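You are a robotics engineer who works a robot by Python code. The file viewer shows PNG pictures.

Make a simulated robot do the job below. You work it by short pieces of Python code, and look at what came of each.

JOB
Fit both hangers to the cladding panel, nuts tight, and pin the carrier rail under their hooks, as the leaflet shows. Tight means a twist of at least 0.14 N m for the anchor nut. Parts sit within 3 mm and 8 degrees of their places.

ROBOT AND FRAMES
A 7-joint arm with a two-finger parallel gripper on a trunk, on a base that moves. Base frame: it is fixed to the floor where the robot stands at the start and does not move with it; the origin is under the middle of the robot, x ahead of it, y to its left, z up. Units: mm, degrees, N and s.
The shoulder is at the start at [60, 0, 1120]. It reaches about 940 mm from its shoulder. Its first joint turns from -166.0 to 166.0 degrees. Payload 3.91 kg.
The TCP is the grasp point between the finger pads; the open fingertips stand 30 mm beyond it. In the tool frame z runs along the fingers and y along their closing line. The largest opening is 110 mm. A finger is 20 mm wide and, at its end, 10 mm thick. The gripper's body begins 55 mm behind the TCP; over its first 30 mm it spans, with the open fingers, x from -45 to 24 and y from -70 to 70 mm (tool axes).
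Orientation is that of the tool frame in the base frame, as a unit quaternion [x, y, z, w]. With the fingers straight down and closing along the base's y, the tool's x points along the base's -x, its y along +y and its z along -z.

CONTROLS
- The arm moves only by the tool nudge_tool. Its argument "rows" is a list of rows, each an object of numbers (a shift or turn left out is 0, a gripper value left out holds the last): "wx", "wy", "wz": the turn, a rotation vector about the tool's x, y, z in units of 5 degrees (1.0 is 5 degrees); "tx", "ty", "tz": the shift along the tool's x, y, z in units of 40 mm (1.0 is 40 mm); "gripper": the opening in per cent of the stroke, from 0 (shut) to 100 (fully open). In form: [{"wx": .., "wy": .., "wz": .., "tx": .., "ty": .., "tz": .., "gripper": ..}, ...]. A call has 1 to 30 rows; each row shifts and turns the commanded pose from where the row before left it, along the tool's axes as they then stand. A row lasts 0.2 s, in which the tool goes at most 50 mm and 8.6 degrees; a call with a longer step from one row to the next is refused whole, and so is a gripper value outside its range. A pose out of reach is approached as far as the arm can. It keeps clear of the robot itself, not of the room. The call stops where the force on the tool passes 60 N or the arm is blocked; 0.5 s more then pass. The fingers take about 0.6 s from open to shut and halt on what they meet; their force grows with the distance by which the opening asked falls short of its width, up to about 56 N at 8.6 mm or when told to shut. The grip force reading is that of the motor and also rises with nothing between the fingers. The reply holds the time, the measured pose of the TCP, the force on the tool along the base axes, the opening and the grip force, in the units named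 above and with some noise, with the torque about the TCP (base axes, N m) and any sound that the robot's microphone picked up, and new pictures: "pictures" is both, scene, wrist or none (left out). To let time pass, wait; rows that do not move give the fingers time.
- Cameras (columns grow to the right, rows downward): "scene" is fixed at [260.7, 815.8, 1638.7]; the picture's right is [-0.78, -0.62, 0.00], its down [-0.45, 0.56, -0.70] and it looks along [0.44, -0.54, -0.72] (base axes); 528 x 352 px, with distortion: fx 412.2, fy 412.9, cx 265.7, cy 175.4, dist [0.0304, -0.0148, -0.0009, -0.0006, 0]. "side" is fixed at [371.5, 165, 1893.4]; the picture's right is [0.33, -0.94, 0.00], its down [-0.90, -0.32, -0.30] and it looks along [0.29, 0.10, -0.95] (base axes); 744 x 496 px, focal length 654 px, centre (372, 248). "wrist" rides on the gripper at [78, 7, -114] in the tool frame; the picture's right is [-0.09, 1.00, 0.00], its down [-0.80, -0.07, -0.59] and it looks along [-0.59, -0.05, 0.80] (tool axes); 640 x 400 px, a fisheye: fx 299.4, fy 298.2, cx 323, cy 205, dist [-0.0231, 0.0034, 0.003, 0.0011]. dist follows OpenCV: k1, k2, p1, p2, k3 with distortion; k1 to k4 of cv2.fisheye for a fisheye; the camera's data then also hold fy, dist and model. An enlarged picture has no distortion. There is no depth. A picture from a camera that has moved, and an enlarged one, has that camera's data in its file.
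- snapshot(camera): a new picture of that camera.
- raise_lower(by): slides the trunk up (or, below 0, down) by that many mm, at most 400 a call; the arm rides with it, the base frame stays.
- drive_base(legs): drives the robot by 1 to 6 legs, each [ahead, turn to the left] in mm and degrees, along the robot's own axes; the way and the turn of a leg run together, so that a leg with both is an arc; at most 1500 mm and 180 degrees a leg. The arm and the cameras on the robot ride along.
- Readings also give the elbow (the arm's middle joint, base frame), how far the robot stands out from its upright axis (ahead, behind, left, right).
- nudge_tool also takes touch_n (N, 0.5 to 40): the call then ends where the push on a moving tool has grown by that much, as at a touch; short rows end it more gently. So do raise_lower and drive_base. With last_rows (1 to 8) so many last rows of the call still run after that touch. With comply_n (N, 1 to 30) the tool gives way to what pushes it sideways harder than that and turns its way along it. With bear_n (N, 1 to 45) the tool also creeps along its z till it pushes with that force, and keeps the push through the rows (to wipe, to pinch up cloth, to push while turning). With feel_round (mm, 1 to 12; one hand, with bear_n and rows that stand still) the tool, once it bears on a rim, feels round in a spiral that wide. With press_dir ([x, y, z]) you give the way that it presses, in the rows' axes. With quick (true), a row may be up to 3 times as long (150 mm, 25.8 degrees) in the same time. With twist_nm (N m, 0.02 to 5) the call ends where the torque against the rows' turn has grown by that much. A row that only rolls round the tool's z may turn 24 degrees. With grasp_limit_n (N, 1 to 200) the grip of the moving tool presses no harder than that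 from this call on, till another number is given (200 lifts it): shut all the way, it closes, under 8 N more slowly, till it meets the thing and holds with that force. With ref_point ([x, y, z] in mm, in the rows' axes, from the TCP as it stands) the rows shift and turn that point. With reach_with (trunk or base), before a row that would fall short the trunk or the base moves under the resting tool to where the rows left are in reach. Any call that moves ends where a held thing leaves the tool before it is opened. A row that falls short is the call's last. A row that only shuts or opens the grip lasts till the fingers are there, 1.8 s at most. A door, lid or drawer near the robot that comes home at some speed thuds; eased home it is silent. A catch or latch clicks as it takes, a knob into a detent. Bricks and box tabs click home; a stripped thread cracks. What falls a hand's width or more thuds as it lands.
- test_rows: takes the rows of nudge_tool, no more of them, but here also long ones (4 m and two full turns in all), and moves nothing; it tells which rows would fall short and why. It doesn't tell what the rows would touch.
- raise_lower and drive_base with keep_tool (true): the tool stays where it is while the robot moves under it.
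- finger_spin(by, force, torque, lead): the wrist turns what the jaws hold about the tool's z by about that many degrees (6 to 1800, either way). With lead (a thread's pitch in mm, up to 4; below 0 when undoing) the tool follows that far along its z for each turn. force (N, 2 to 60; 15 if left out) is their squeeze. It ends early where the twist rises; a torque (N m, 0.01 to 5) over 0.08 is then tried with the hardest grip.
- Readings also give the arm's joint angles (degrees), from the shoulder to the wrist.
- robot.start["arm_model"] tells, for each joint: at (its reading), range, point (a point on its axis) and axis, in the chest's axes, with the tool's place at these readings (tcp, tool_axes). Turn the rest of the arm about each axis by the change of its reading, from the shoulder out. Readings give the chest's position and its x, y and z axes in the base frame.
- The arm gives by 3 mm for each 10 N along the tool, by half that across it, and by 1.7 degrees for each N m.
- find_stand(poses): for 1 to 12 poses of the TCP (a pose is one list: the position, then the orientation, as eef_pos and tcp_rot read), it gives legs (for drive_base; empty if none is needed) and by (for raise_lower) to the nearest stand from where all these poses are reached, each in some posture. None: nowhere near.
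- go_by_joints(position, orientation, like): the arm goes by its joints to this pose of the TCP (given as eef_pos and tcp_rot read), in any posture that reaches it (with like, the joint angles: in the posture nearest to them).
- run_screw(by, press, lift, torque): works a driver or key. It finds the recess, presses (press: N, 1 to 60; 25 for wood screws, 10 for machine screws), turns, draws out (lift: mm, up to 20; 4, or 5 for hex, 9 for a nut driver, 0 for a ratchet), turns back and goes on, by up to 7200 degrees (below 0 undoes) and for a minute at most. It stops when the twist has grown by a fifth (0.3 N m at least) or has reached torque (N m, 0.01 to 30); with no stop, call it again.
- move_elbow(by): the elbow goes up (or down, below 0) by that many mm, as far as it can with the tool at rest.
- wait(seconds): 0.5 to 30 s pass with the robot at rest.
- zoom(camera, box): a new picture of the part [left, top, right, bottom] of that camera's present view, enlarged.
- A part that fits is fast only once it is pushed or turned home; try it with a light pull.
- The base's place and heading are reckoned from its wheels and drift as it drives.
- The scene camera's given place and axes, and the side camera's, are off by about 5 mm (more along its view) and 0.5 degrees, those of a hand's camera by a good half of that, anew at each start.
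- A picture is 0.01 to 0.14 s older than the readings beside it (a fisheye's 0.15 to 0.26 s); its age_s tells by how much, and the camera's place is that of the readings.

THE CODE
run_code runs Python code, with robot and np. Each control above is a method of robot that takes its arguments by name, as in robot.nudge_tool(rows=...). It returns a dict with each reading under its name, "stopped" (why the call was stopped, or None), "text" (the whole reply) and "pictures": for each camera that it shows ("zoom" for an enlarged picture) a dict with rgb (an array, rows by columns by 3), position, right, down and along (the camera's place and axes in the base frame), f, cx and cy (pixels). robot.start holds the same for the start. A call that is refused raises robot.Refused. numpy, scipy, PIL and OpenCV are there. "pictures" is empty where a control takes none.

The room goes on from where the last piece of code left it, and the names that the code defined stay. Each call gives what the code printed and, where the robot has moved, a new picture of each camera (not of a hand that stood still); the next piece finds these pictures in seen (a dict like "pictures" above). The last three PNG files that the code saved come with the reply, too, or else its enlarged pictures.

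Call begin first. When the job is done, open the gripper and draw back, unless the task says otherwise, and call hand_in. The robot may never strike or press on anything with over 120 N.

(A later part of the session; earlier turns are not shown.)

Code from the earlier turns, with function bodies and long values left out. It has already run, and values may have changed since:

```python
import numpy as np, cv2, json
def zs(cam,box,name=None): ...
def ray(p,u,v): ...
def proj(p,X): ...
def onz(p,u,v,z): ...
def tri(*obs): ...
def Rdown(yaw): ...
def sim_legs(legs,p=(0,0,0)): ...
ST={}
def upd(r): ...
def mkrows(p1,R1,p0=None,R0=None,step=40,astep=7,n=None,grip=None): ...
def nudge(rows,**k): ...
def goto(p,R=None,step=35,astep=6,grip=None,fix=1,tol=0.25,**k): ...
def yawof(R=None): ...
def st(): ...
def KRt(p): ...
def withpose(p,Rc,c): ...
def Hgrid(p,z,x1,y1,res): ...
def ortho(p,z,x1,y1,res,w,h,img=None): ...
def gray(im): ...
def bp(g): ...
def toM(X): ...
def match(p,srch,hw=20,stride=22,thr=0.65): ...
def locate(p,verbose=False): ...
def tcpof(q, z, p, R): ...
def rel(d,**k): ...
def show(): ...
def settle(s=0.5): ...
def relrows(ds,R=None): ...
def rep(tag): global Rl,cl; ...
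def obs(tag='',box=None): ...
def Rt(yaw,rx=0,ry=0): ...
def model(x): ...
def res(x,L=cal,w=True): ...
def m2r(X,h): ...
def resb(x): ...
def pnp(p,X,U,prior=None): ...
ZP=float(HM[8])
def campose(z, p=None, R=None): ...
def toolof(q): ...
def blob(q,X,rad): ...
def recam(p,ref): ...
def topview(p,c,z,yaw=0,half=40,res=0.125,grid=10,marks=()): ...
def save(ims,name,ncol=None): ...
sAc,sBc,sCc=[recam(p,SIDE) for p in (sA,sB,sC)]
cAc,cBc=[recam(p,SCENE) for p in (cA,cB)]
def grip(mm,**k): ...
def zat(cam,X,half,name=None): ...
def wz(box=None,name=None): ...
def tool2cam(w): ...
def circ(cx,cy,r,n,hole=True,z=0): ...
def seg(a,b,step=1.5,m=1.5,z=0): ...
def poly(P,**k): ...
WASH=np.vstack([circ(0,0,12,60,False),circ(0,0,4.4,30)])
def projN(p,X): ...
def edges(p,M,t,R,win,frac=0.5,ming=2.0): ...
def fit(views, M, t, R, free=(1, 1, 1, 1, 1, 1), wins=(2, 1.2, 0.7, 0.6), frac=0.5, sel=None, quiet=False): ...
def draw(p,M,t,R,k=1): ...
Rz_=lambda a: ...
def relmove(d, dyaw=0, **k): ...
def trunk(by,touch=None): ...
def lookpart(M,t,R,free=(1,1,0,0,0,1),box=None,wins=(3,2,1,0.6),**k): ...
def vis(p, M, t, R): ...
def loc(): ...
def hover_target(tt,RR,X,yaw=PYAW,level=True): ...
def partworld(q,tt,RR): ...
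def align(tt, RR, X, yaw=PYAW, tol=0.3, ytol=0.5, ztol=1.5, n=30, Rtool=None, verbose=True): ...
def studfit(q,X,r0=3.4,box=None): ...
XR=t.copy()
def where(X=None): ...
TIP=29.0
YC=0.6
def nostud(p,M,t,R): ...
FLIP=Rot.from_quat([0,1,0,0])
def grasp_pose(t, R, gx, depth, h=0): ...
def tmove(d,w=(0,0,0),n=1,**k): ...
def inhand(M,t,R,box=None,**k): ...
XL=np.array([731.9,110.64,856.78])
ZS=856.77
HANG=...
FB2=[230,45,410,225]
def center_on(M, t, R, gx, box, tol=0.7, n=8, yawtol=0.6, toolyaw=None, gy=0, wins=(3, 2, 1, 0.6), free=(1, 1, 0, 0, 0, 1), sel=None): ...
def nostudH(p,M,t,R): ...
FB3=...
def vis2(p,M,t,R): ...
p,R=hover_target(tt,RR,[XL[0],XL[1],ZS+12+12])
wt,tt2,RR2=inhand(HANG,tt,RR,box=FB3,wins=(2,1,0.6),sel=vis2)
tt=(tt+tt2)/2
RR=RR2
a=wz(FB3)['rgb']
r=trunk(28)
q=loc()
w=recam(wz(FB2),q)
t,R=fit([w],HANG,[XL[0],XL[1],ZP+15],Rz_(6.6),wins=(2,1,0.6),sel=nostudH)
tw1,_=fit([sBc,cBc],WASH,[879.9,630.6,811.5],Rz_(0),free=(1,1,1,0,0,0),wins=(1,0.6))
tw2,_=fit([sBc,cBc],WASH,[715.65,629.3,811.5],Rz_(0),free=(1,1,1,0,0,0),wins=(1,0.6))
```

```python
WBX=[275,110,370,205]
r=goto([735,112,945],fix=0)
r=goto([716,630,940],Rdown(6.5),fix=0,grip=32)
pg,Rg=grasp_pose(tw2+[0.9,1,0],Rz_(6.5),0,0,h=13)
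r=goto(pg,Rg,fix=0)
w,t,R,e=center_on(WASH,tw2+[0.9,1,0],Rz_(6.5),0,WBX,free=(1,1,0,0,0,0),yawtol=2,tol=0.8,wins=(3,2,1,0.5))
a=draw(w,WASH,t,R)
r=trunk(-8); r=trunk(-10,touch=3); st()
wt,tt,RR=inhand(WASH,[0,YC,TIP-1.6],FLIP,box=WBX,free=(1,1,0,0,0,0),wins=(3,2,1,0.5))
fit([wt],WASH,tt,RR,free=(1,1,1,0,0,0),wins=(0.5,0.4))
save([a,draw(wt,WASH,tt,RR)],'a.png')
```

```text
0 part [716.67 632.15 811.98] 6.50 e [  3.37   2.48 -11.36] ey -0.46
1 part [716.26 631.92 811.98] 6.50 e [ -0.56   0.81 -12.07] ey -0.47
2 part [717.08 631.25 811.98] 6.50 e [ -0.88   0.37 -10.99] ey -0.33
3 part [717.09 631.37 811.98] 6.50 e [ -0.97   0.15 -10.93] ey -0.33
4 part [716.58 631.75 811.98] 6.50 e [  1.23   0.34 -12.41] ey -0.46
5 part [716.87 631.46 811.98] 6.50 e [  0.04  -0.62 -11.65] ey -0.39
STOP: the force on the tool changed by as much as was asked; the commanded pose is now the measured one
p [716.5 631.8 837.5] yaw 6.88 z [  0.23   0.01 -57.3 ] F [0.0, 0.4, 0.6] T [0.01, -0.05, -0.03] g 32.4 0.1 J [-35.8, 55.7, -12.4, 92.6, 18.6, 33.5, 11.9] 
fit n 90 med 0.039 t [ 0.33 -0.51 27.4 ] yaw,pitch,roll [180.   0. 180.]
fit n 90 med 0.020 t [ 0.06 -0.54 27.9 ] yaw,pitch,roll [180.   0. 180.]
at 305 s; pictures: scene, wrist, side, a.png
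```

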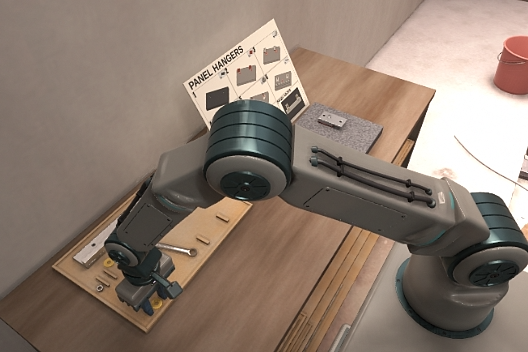

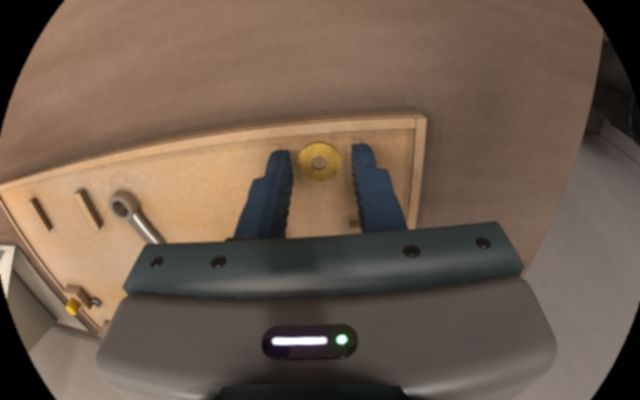

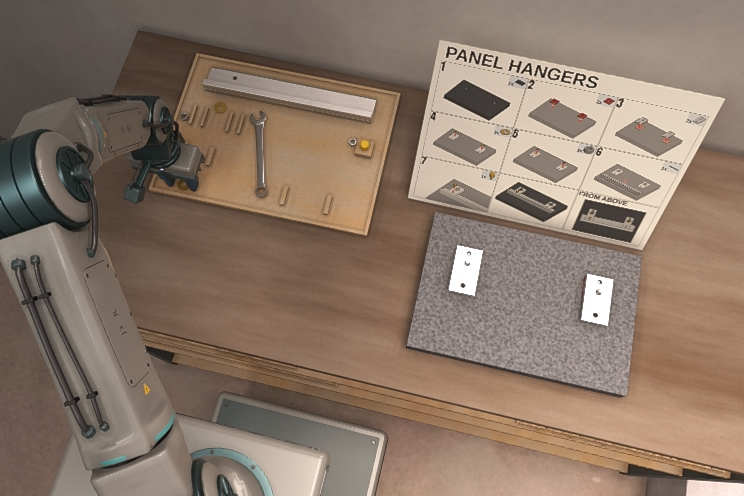

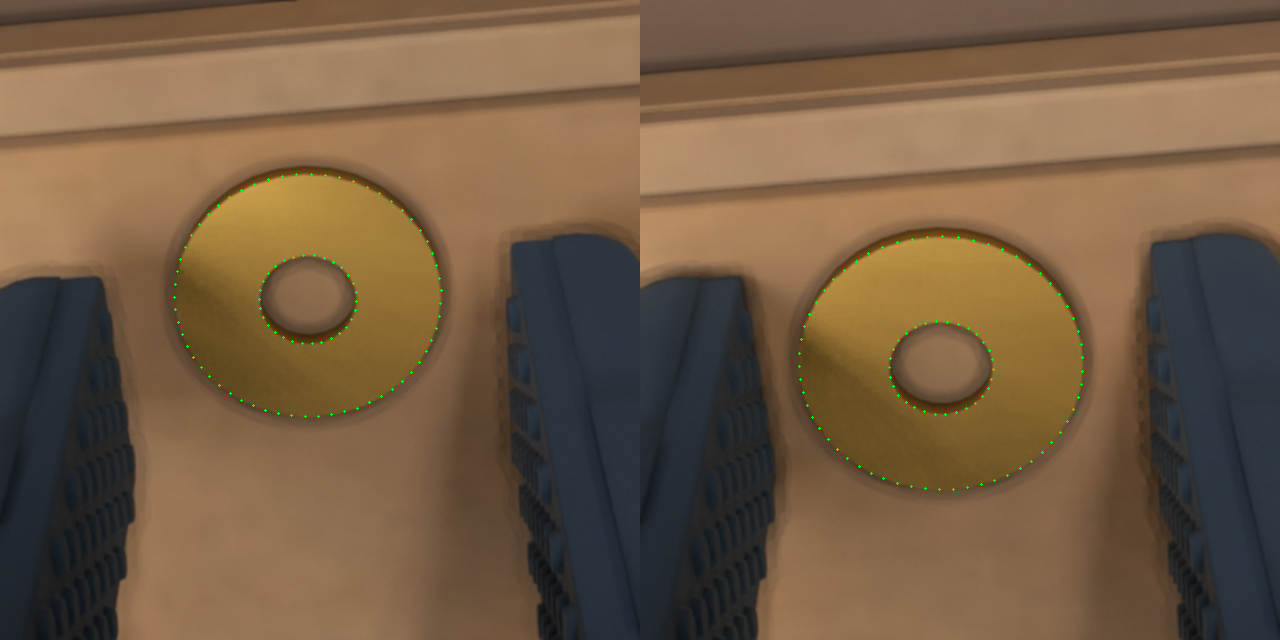

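```python
r=nudge([dict(tz=0.0),dict(tz=0.0),dict(gripper=0.0)],bear_n=2,grasp_limit_n=18); st(); settle(); st()
r=trunk(18)
wt,tt,RR=inhand(WASH,[0,YC,TIP-1.6],FLIP,box=WBX,free=(1,1,0,0,0,0),wins=(3,2,1,0.5))
t6,R6=fit([wt],WASH,tt,RR,free=(1,1,1,1,1,0),wins=(0.5,0.4)); st()
save([draw(wt,WASH,t6,R6),zat('scene',tw2+[0,0,15],20)['rgb']],'a.png')
```

```text
p [716.6 631.8 837.5] yaw 6.88 z [  0.23   0.01 -57.3 ] F [-1.3, 0.0, 3.6] T [-0.03, -0.01, -0.01] g 21.7 16.6 J [-35.8, 55.7, -12.4, 92.5, 18.5, 33.6, 11.9] 
p [716.6 631.8 837.5] yaw 6.88 z [  0.23   0.01 -57.3 ] F [-0.3, -1.7, 3.1] T [0.03, 0.01, -0.02] g 21.6 16.1 J [-35.8, 55.7, -12.4, 92.5, 18.5, 33.7, 11.9] 
fit n 89 med 0.030 t [ 0.09  0.66 27.4 ] yaw,pitch,roll [180.   0. 180.]
fit n 89 med 0.032 t [-0.44  0.61 28.4 ] yaw,pitch,roll [-180.      0.77 -179.9 ]
p [716.3 632.9 856.3] yaw 6.88 z [  0.23   0.01 -57.3 ] F [-0.4, -0.2, 0.7] T [-0.01, 0.01, 0.02] g 21.6 16.5 J [-35.9, 55.4, -12.4, 92.8, 18.4, 33.6, 12.0]
at 309 s; pictures: scene, wrist, side, a.png
```

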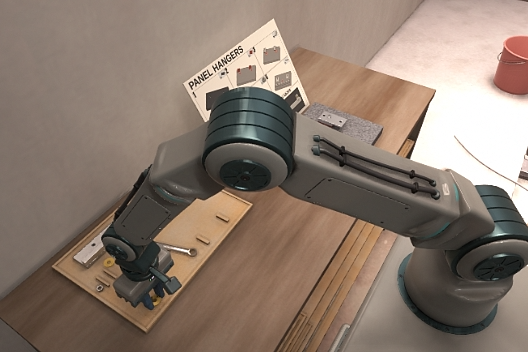

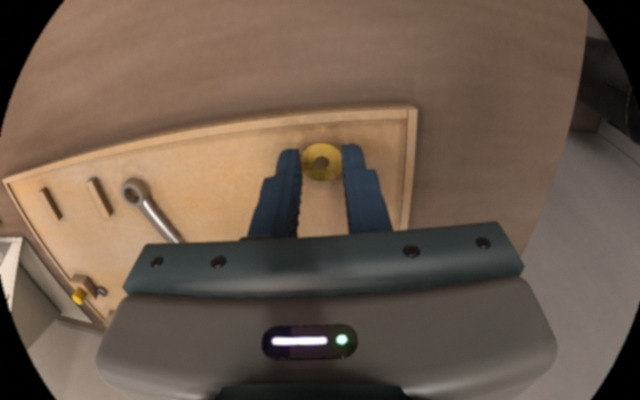

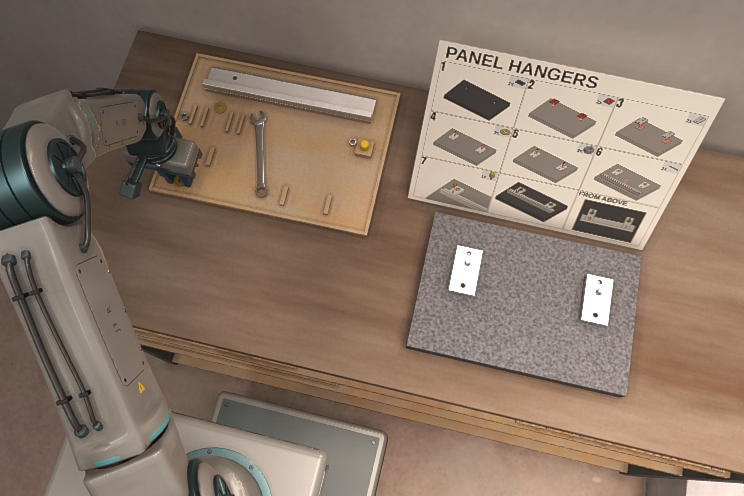

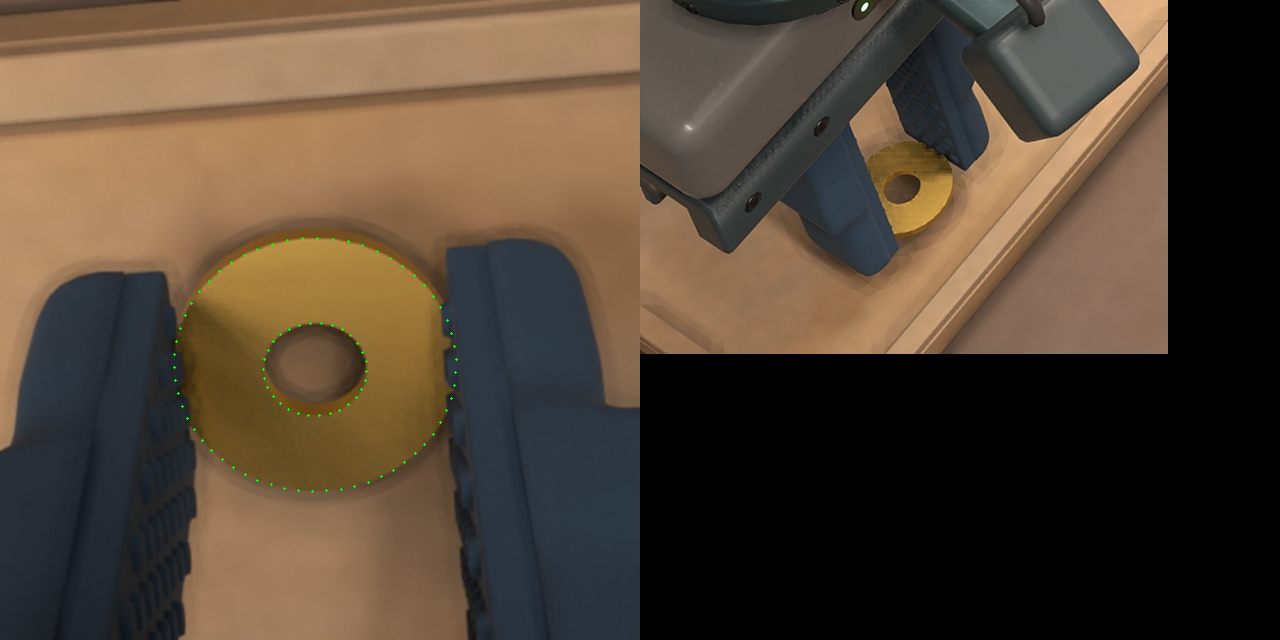

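```python
def washer_to(X):
    global tt,RR
    r=goto(np.r_[ST['p'][:2],925],fix=0,step=20)
    r=goto([735,380,930],Rdown(6.5),fix=0,step=25)
    p,R=hover_target(tt,RR,[X[0],X[1],ZS+1.6+12])
    r=goto(p+[0,0,25],R,fix=0,step=25); r=goto(p,R,fix=0,step=15)
    wt,tt,RR=inhand(WASH,tt,FLIP,box=WBX,free=(1,1,0,0,0,0),wins=(2,1,0.5))
    fit([wt],WASH,tt,RR,free=(1,1,1,1,1,0),wins=(0.5,0.4))
    q=align(tt,RR,[X[0]-0.1,X[1]+0.08,ZS+1.6+4],yaw=None,tol=0.25,verbose=False,n=40); q,t=where(X)
    return wt
tt=np.array([0.03,0.66,27.5])
wt=washer_to(XR)
save([draw(wt,WASH,tt,RR),wz(WBX)['rgb']],'a.png')
```

```text
fit n 89 med 0.031 t [ 0.06  0.64 27.5 ] yaw,pitch,roll [180.   0. 180.]
fit n 87 med 0.029 t [-0.17  0.61 27.92] yaw,pitch,roll [-180.      0.29 -179.77]
part [ 756.43 -106.99  861.82] yaw 6.52 off [-0.14  0.17  5.06] F [0.0, -0.2, -0.4] g 21.6
at 327 s; pictures: scene, wrist, side, a.png
```

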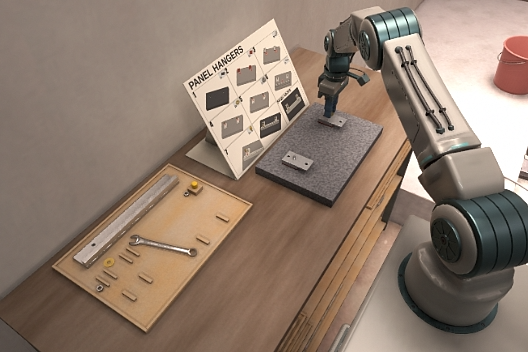

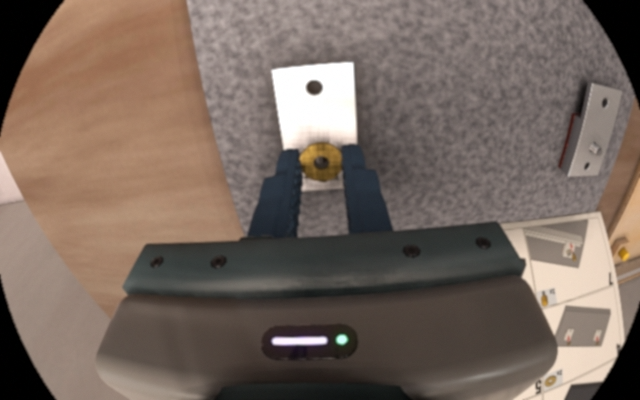

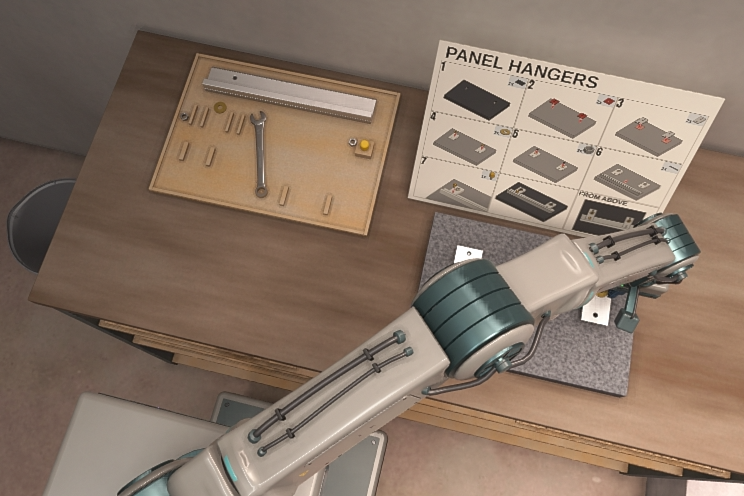

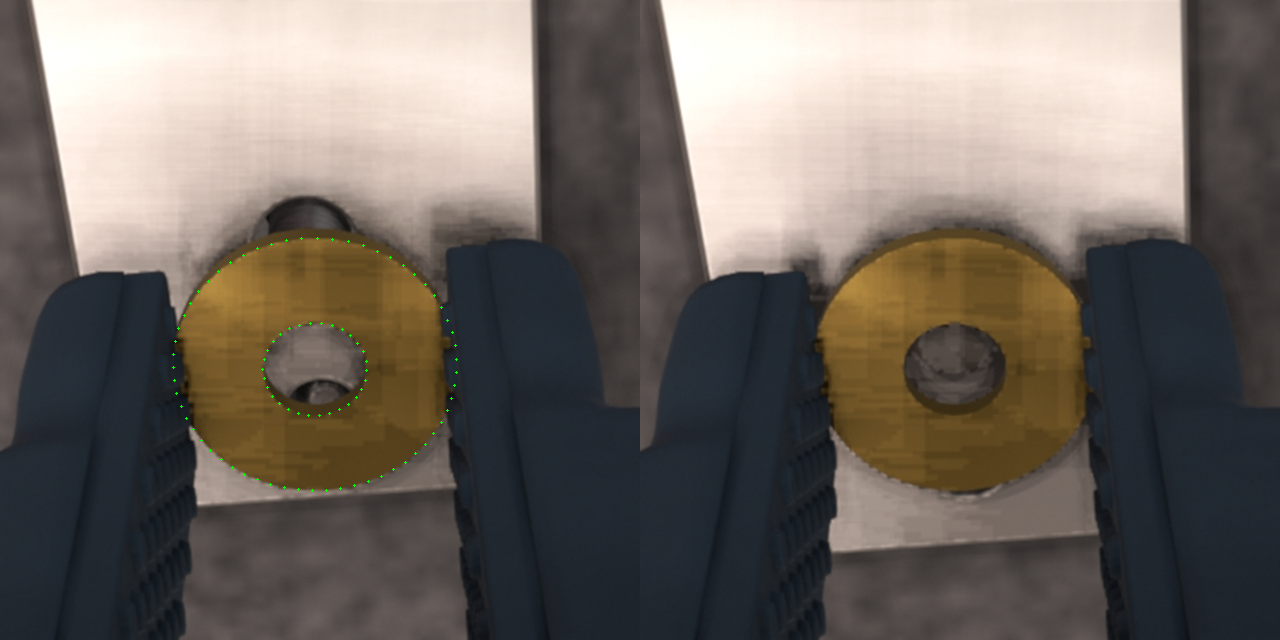

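```python
def washer_down(X):
    r=trunk(-8,touch=2.5); q,t=where(X); a=wz(WBX)['rgb']
    if not r['stopped']:
        r=trunk(-8,touch=3); q,t=where(X)
    print('above panel',t[2]-ZP,'tips',toolof(q)[0][2]-TIP-ZP)
    save([a,wz(WBX)['rgb'],zat('scene',X,20)['rgb']],'a.png')
washer_down(XR)
```

```text
STOP: the force on the tool changed by as much as was asked; the commanded pose is now the measured one
part [ 756.19 -106.82  857.29] yaw 6.52 off [-0.37  0.35  0.53] F [0.0, -1.5, -1.6] g 21.6
above panel 25.85824046439336 tips 24.357186544259434
at 329 s; pictures: scene, wrist, side, a.png
```

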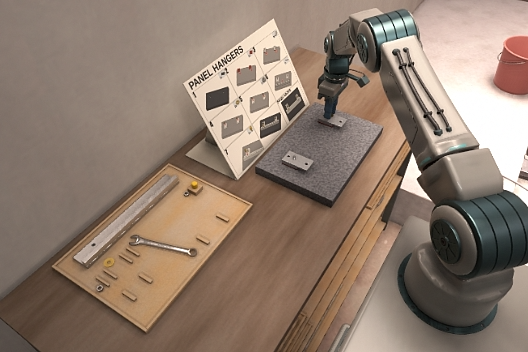

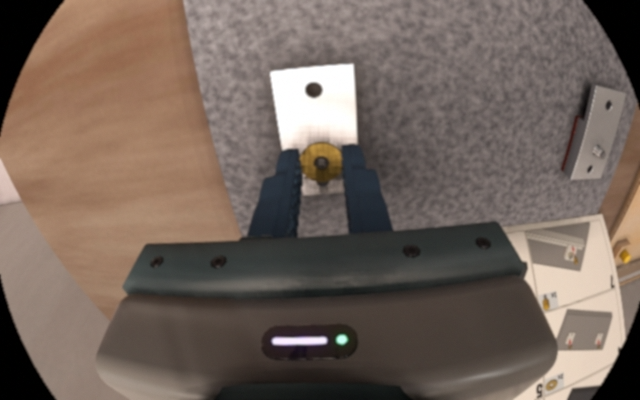

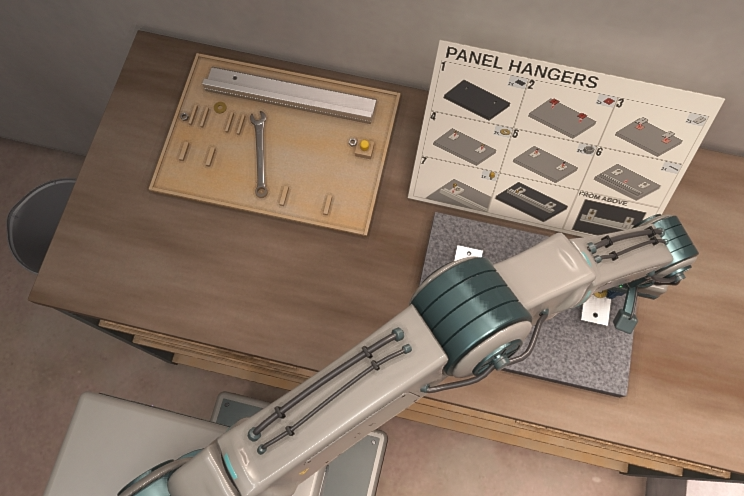

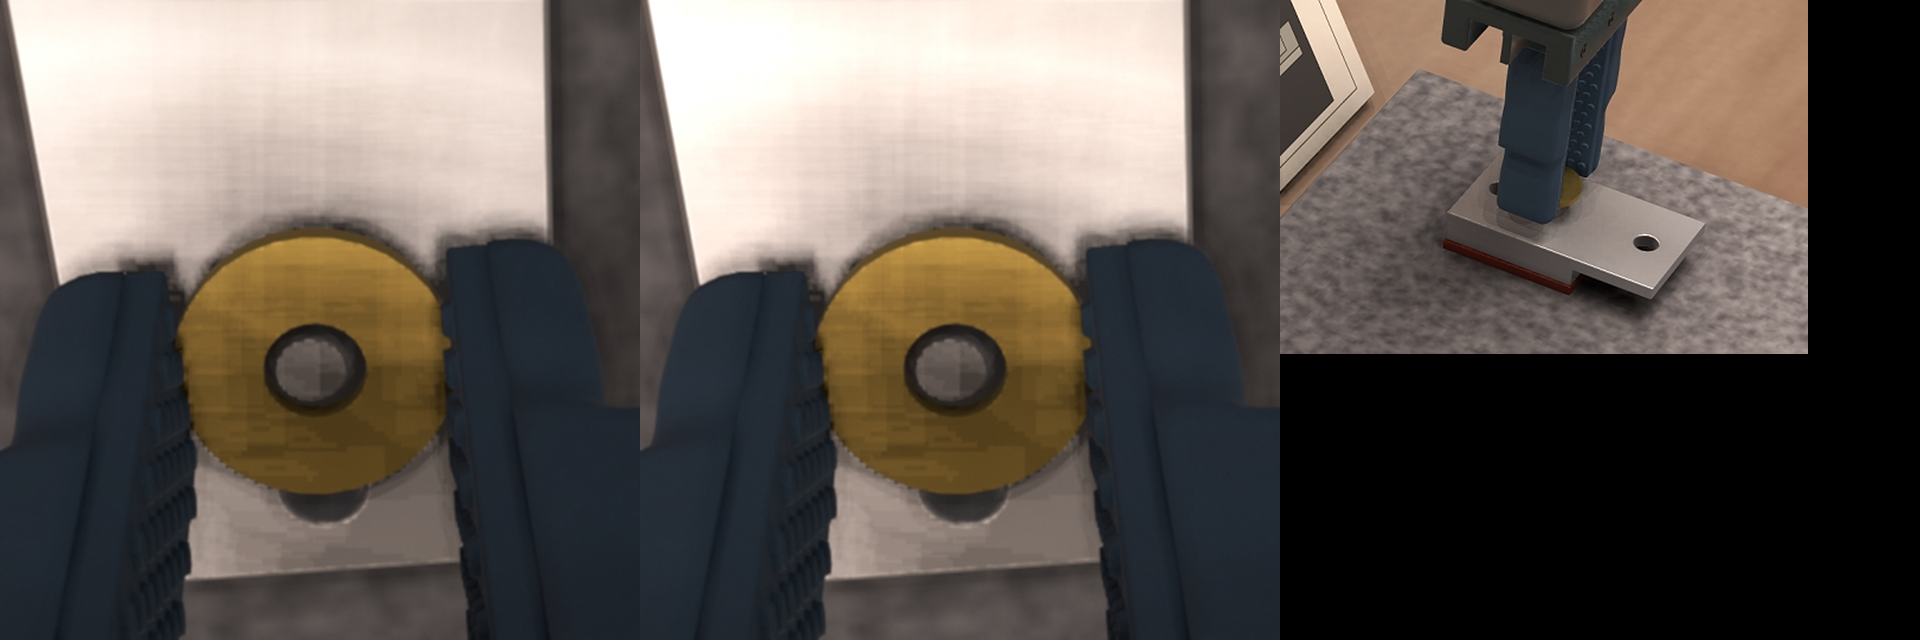

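```python
wt,t6,R6=inhand(WASH,tt,FLIP,box=WBX,free=(1,1,1,1,1,0),wins=(1,0.5,0.4)); print(ST['r']['mean force'])
r=trunk(-4,touch=4); q,t=where(XR); print(ST['r']['mean force'])
wt,t6,R6=inhand(WASH,tt,FLIP,box=WBX,free=(1,1,1,1,1,0),wins=(1,0.5,0.4))
save([draw(wt,WASH,t6,R6),zat('scene',XR,20)['rgb']],'a.png')
```

```text
fit n 89 med 0.040 t [-0.63  0.59 28.62] yaw,pitch,roll [-179.99    2.9  -179.81]
[-0.01, -0.11, -0.45]
part [ 756.46 -106.97  853.64] yaw 6.52 off [-0.11  0.2  -3.12] F [0.6, -0.2, -0.3] g 21.6
[-0.08, 0.0, -0.09]
fit n 89 med 0.053 t [-0.78  0.57 28.91] yaw,pitch,roll [-179.99    3.1  -179.66]
at 331 s; pictures: scene, wrist, side, a.png
```

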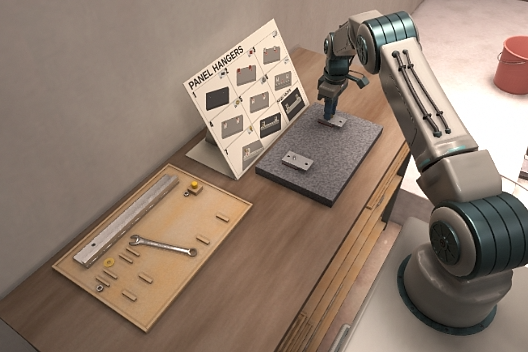

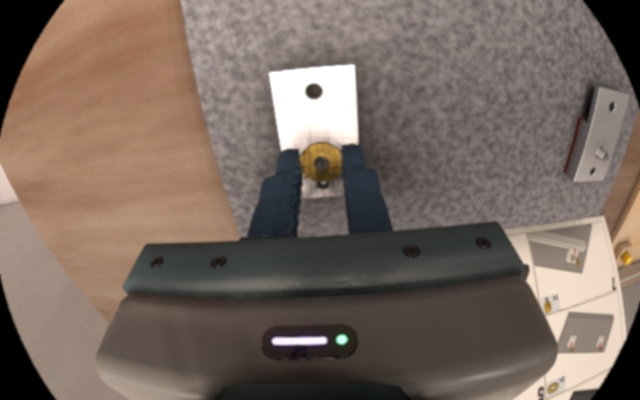

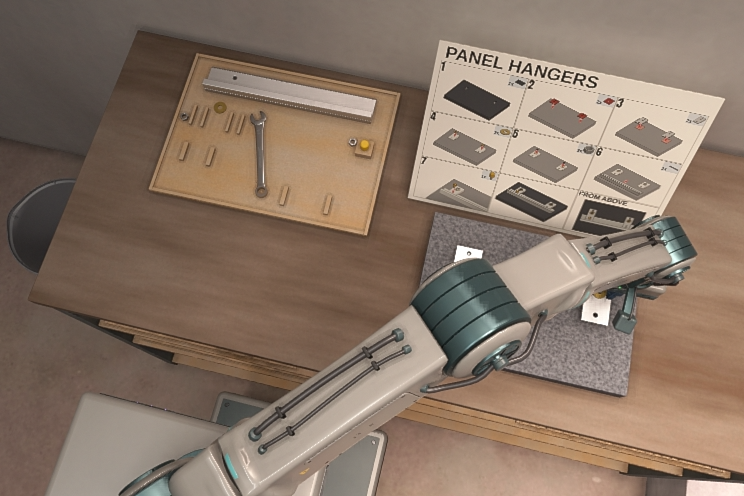

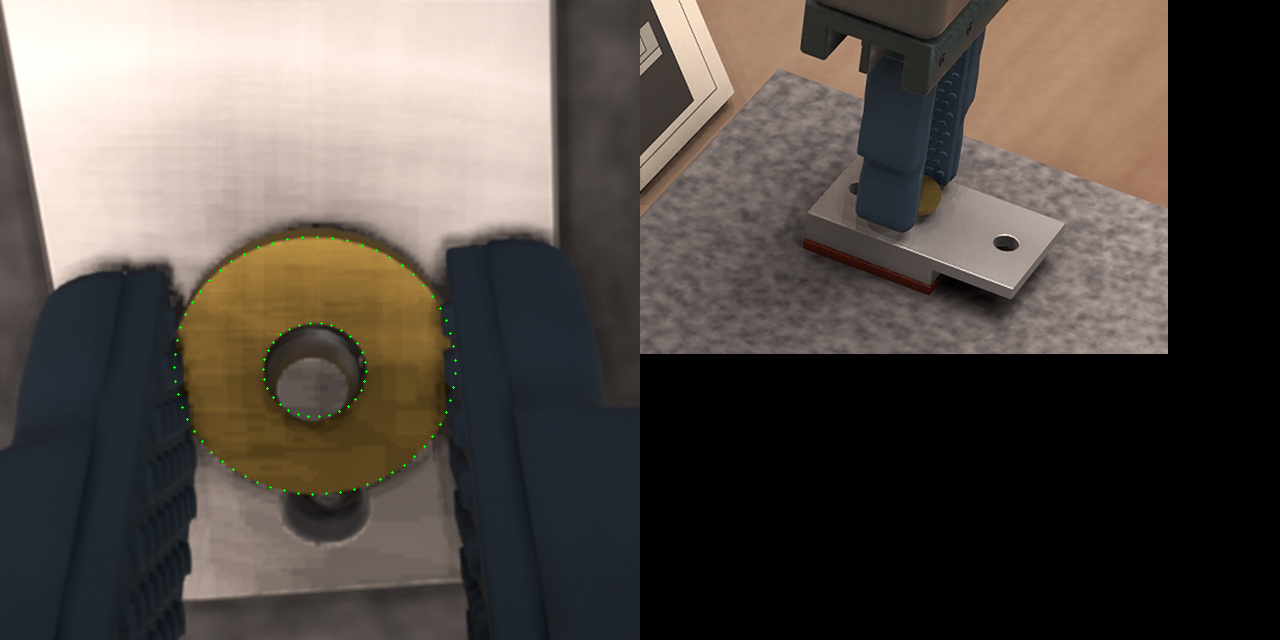

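```python
r=trunk(-7,touch=3); q,t=where(XR); print('tips',toolof(q)[0][2]-TIP-ZP)
r=grip(30); r=trunk(20); q=loc(); w=recam(wz(WBX),q)
t,R=fit([w],WASH[:60],[XR[0],XR[1],ZP+16.6],Rz_(0),free=(1,1,1,0,0,0),wins=(2,1,0.5)); print(t-XR,t[2]-ZP,ST['r']['trunk travel left (down, up)'])
a=draw(w,WASH[:60],t,R)
r=goto([757,-107,940],fix=0)
r=goto([745,380,940],Rdown(6.5),fix=0)
r=goto([885,632,930],Rdown(6.5),fix=0)
tw1c=tw1+[1.0,2.0,0]
pg,Rg=grasp_pose(tw1c,Rz_(6.5),6,0,h=14)
r=goto(pg,Rg,fix=0)
w,t,R,e=center_on(WASH,tw1c,Rz_(6.5),6,[275,95,375,195],free=(1,1,0,0,0,0),yawtol=2,tol=0.7,wins=(3,2,1,0.5))
save([a,draw(w,WASH,t,R),zat('scene',tw1+[0,0,15],25)['rgb']],'a.png'); st()
```

```text
STOP: the force on the tool changed by as much as was asked; the commanded pose is now the measured one
part [ 756.67 -107.29  848.61] yaw 6.52 off [ 0.1  -0.12 -8.14] F [-0.1, 0.2, 0.3] g 21.6
tips 15.684035253924208
fit n 60 med 0.023 t [ 756.85 -106.58  848.41] yaw,pitch,roll [0. 0. 0.]
[ 0.28  0.58 -8.34] 16.98240423087873 [-603.0, 7.0]
0 part [881.25 632.72 812.11] 6.50 e [ -0.28  -0.61 -14.11] ey -0.04
p [887.6 632.9 855.5] yaw 6.54 z [  0.11   0.01 -57.3 ] F [0.5, -0.2, 0.1] T [0.01, 0.01, -0.02] g 29.6 0.1 J [-23.9, 78.4, -12.4, 41.6, 14.0, 60.9, 13.6]
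at 343 s; pictures: scene, wrist, side, a.png
```

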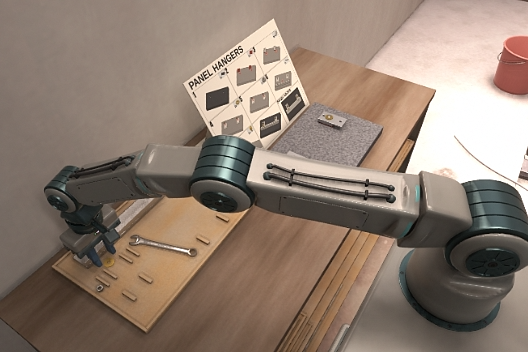

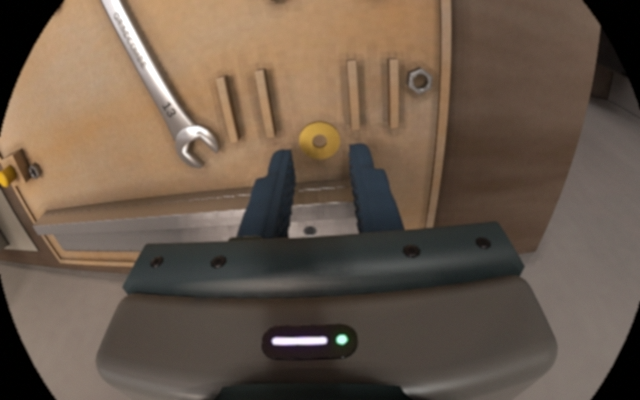

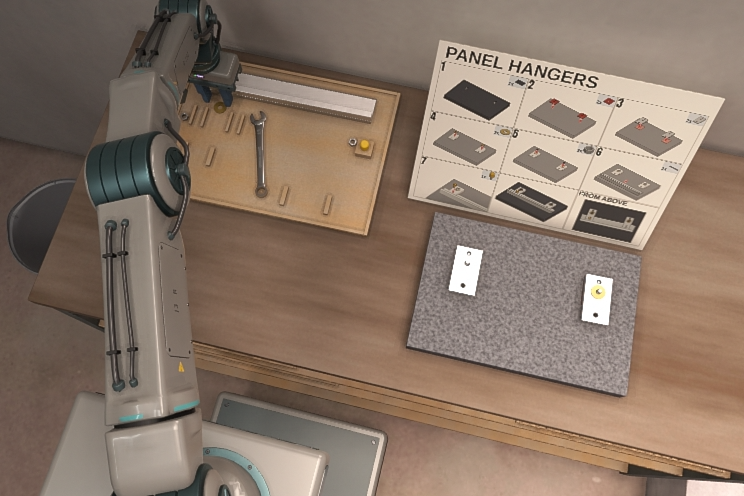

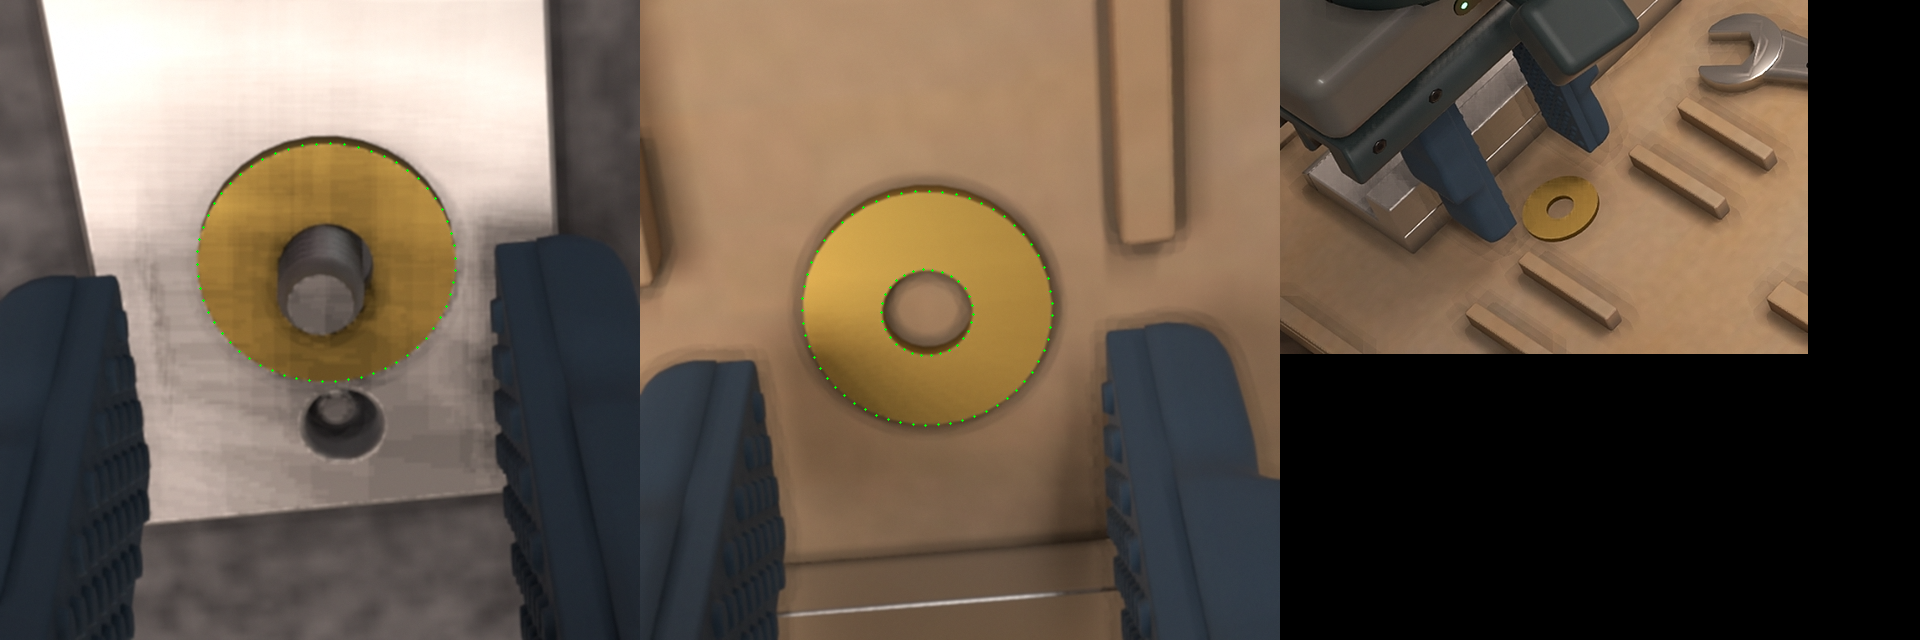

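```python
r=trunk(-7,touch=3)
if not r['stopped']: r=trunk(-12,touch=3)
st()
wt,tt,RR=inhand(WASH,[6,YC,TIP-1.5],FLIP,box=WBX,free=(1,1,1,0,0,0),wins=(3,2,1,0.5))
if tt[2]<29 and ST['p'][2]<842:
    r=nudge([dict(tz=0.0),dict(tz=0.0),dict(gripper=0.0)],bear_n=2,grasp_limit_n=18); settle(); st()
    r=trunk(16)
    wt,tt,RR=inhand(WASH,[tt[0],YC,27.5],FLIP,box=WBX,free=(1,1,0,0,0,0),wins=(3,2,1,0.5))
    t6,R6=fit([wt],WASH,tt,RR,free=(1,1,1,1,1,0),wins=(0.5,0.4)); st()
save([draw(wt,WASH,tt,RR),zat('scene',tw1+[0,0,15],20)['rgb']],'a.png')
```

```text
STOP: the force on the tool changed by as much as was asked; the commanded pose is now the measured one
p [887.1 634.1 839.2] yaw 6.54 z [  0.    0.  -57.3] F [0.4, -0.5, 1.2] T [0.0, 0.05, -0.01] g 29.6 0.0 J [-24.7, 78.6, -14.7, 41.6, 16.5, 61.2, 12.7] 
fit n 90 med 0.021 t [ 5.53 -0.31 27.7 ] yaw,pitch,roll [180.   0. 180.]
p [887.2 634.1 839.2] yaw 6.54 z [  0.    0.  -57.3] F [0.4, -0.6, 2.7] T [0.01, 0.0, 0.0] g 21.6 16.9 J [-24.7, 78.7, -14.7, 41.3, 16.5, 61.3, 12.7] 
fit n 90 med 0.069 t [ 3.09  0.55 27.5 ] yaw,pitch,roll [180.   0. 180.]
fit n 90 med 0.035 t [ 3.4   0.59 26.89] yaw,pitch,roll [ 180.      0.03 -177.25]
p [886.9 633.6 854.9] yaw 6.54 z [  0.    0.  -57.3] F [0.0, -0.4, -0.9] T [-0.04, 0.03, -0.01] g 21.6 16.5 J [-24.7, 78.6, -14.7, 41.6, 16.4, 61.2, 12.7]
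at 349 s; pictures: scene, wrist, side, a.png
```

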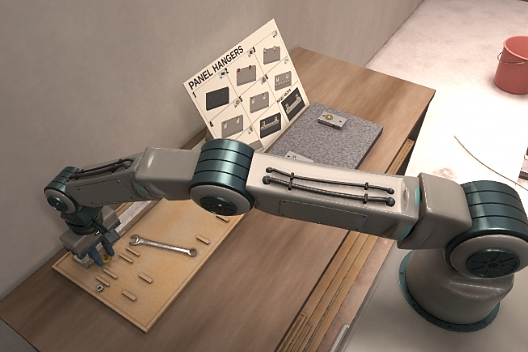

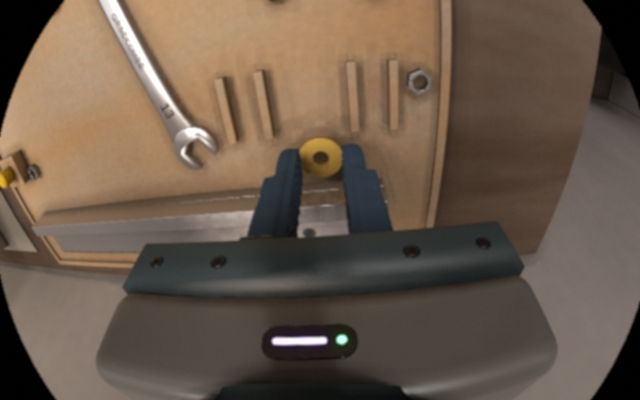

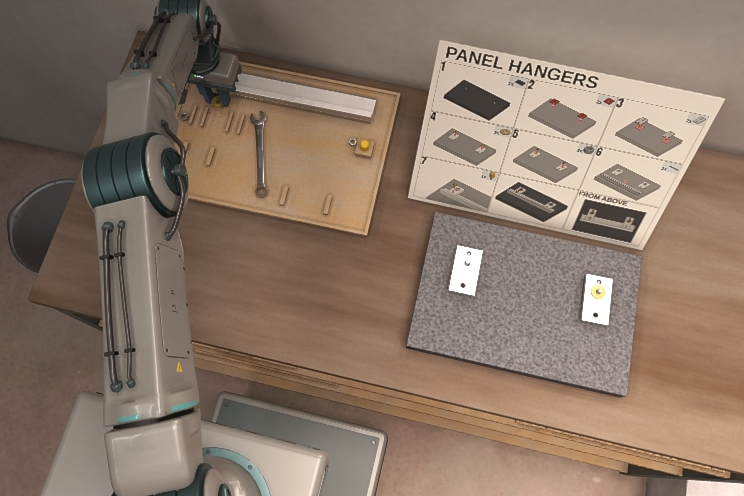

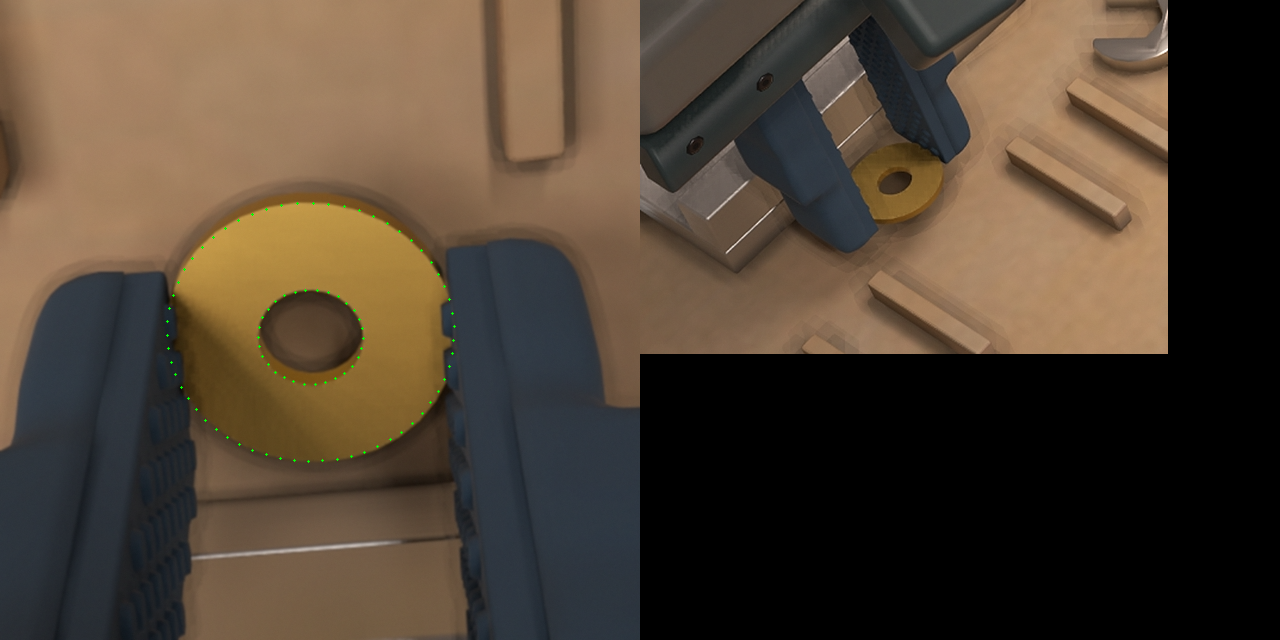

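```python
r=goto(np.r_[ST['p'][:2]-[15,0],900],fix=0,step=15)
r=goto([850,620,960],fix=0,step=20); r=trunk(-30)
tt=np.array([3.5,0.6,26.7])
wt=washer_to(XL)
save([draw(wt,WASH,tt,RR),wz(WBX)['rgb']],'a.png')
```

```text
fit n 90 med 0.081 t [ 3.5   0.59 26.7 ] yaw,pitch,roll [180.   0. 180.]
fit n 90 med 0.025 t [ 3.36  0.59 27.  ] yaw,pitch,roll [-180.      0.03 -177.4 ]
part [731.75 110.57 862.72] yaw 6.56 off [-0.15 -0.07  5.94] F [-1.5, -0.1, 0.0] g 21.6
at 376 s; pictures: scene, wrist, side, a.png
```

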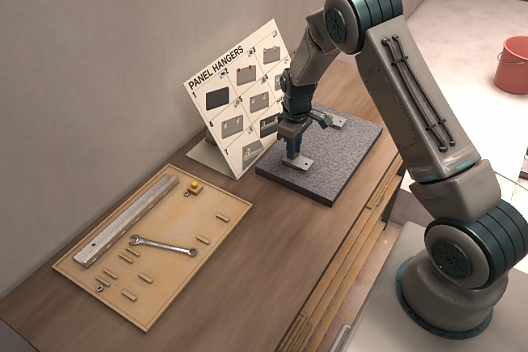

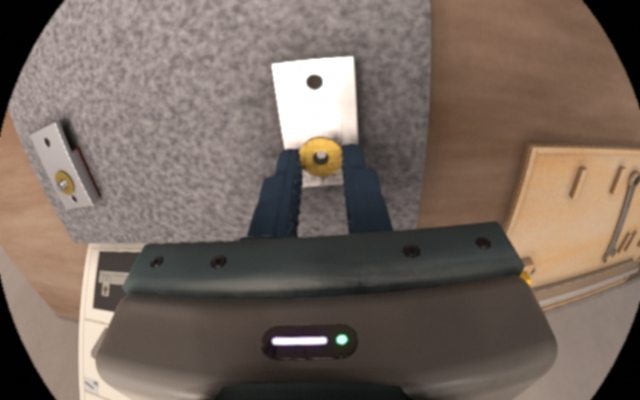

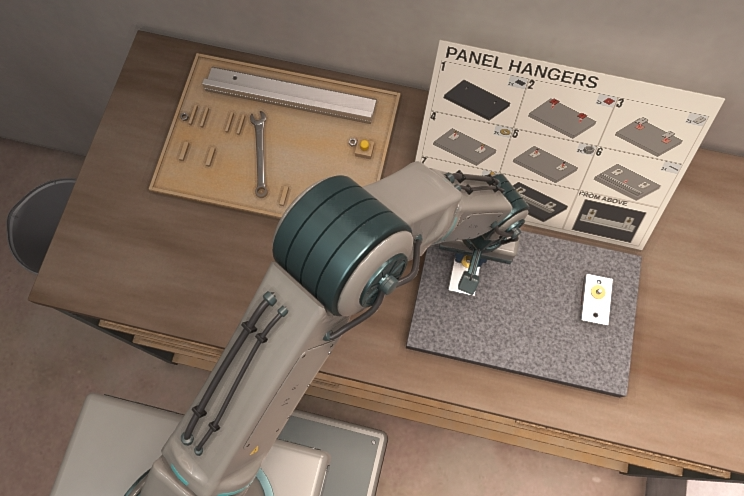

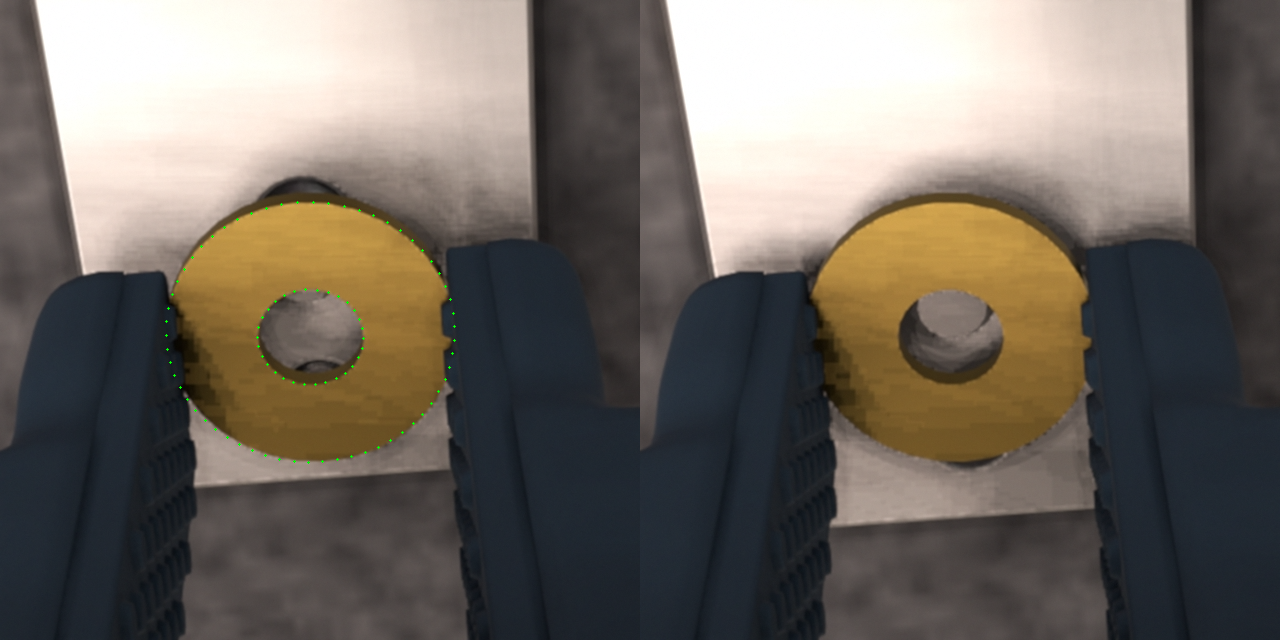

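```python
r=trunk(-9,touch=4); q,t=where(XL); a=wz(WBX)['rgb']
if not r['stopped']:
    r=trunk(-8,touch=3); q,t=where(XL)
print('above panel',t[2]-ZP,'tips',toolof(q)[0][2]-TIP-ZP)
save([a,wz(WBX)['rgb'],zat('scene',XL,20)['rgb']],'a.png')
```

```text
part [732.12 110.7  853.44] yaw 6.57 off [ 0.22  0.06 -3.34] F [-0.5, -0.5, -0.5] g 21.6
STOP: the force on the tool changed by as much as was asked; the commanded pose is now the measured one
part [732.26 110.41 849.39] yaw 6.55 off [ 0.36 -0.23 -7.39] F [-0.7, -0.2, -0.4] g 21.6
above panel 17.965069754955834 tips 15.669467018456771
at 380 s; pictures: scene, wrist, side, a.png
```

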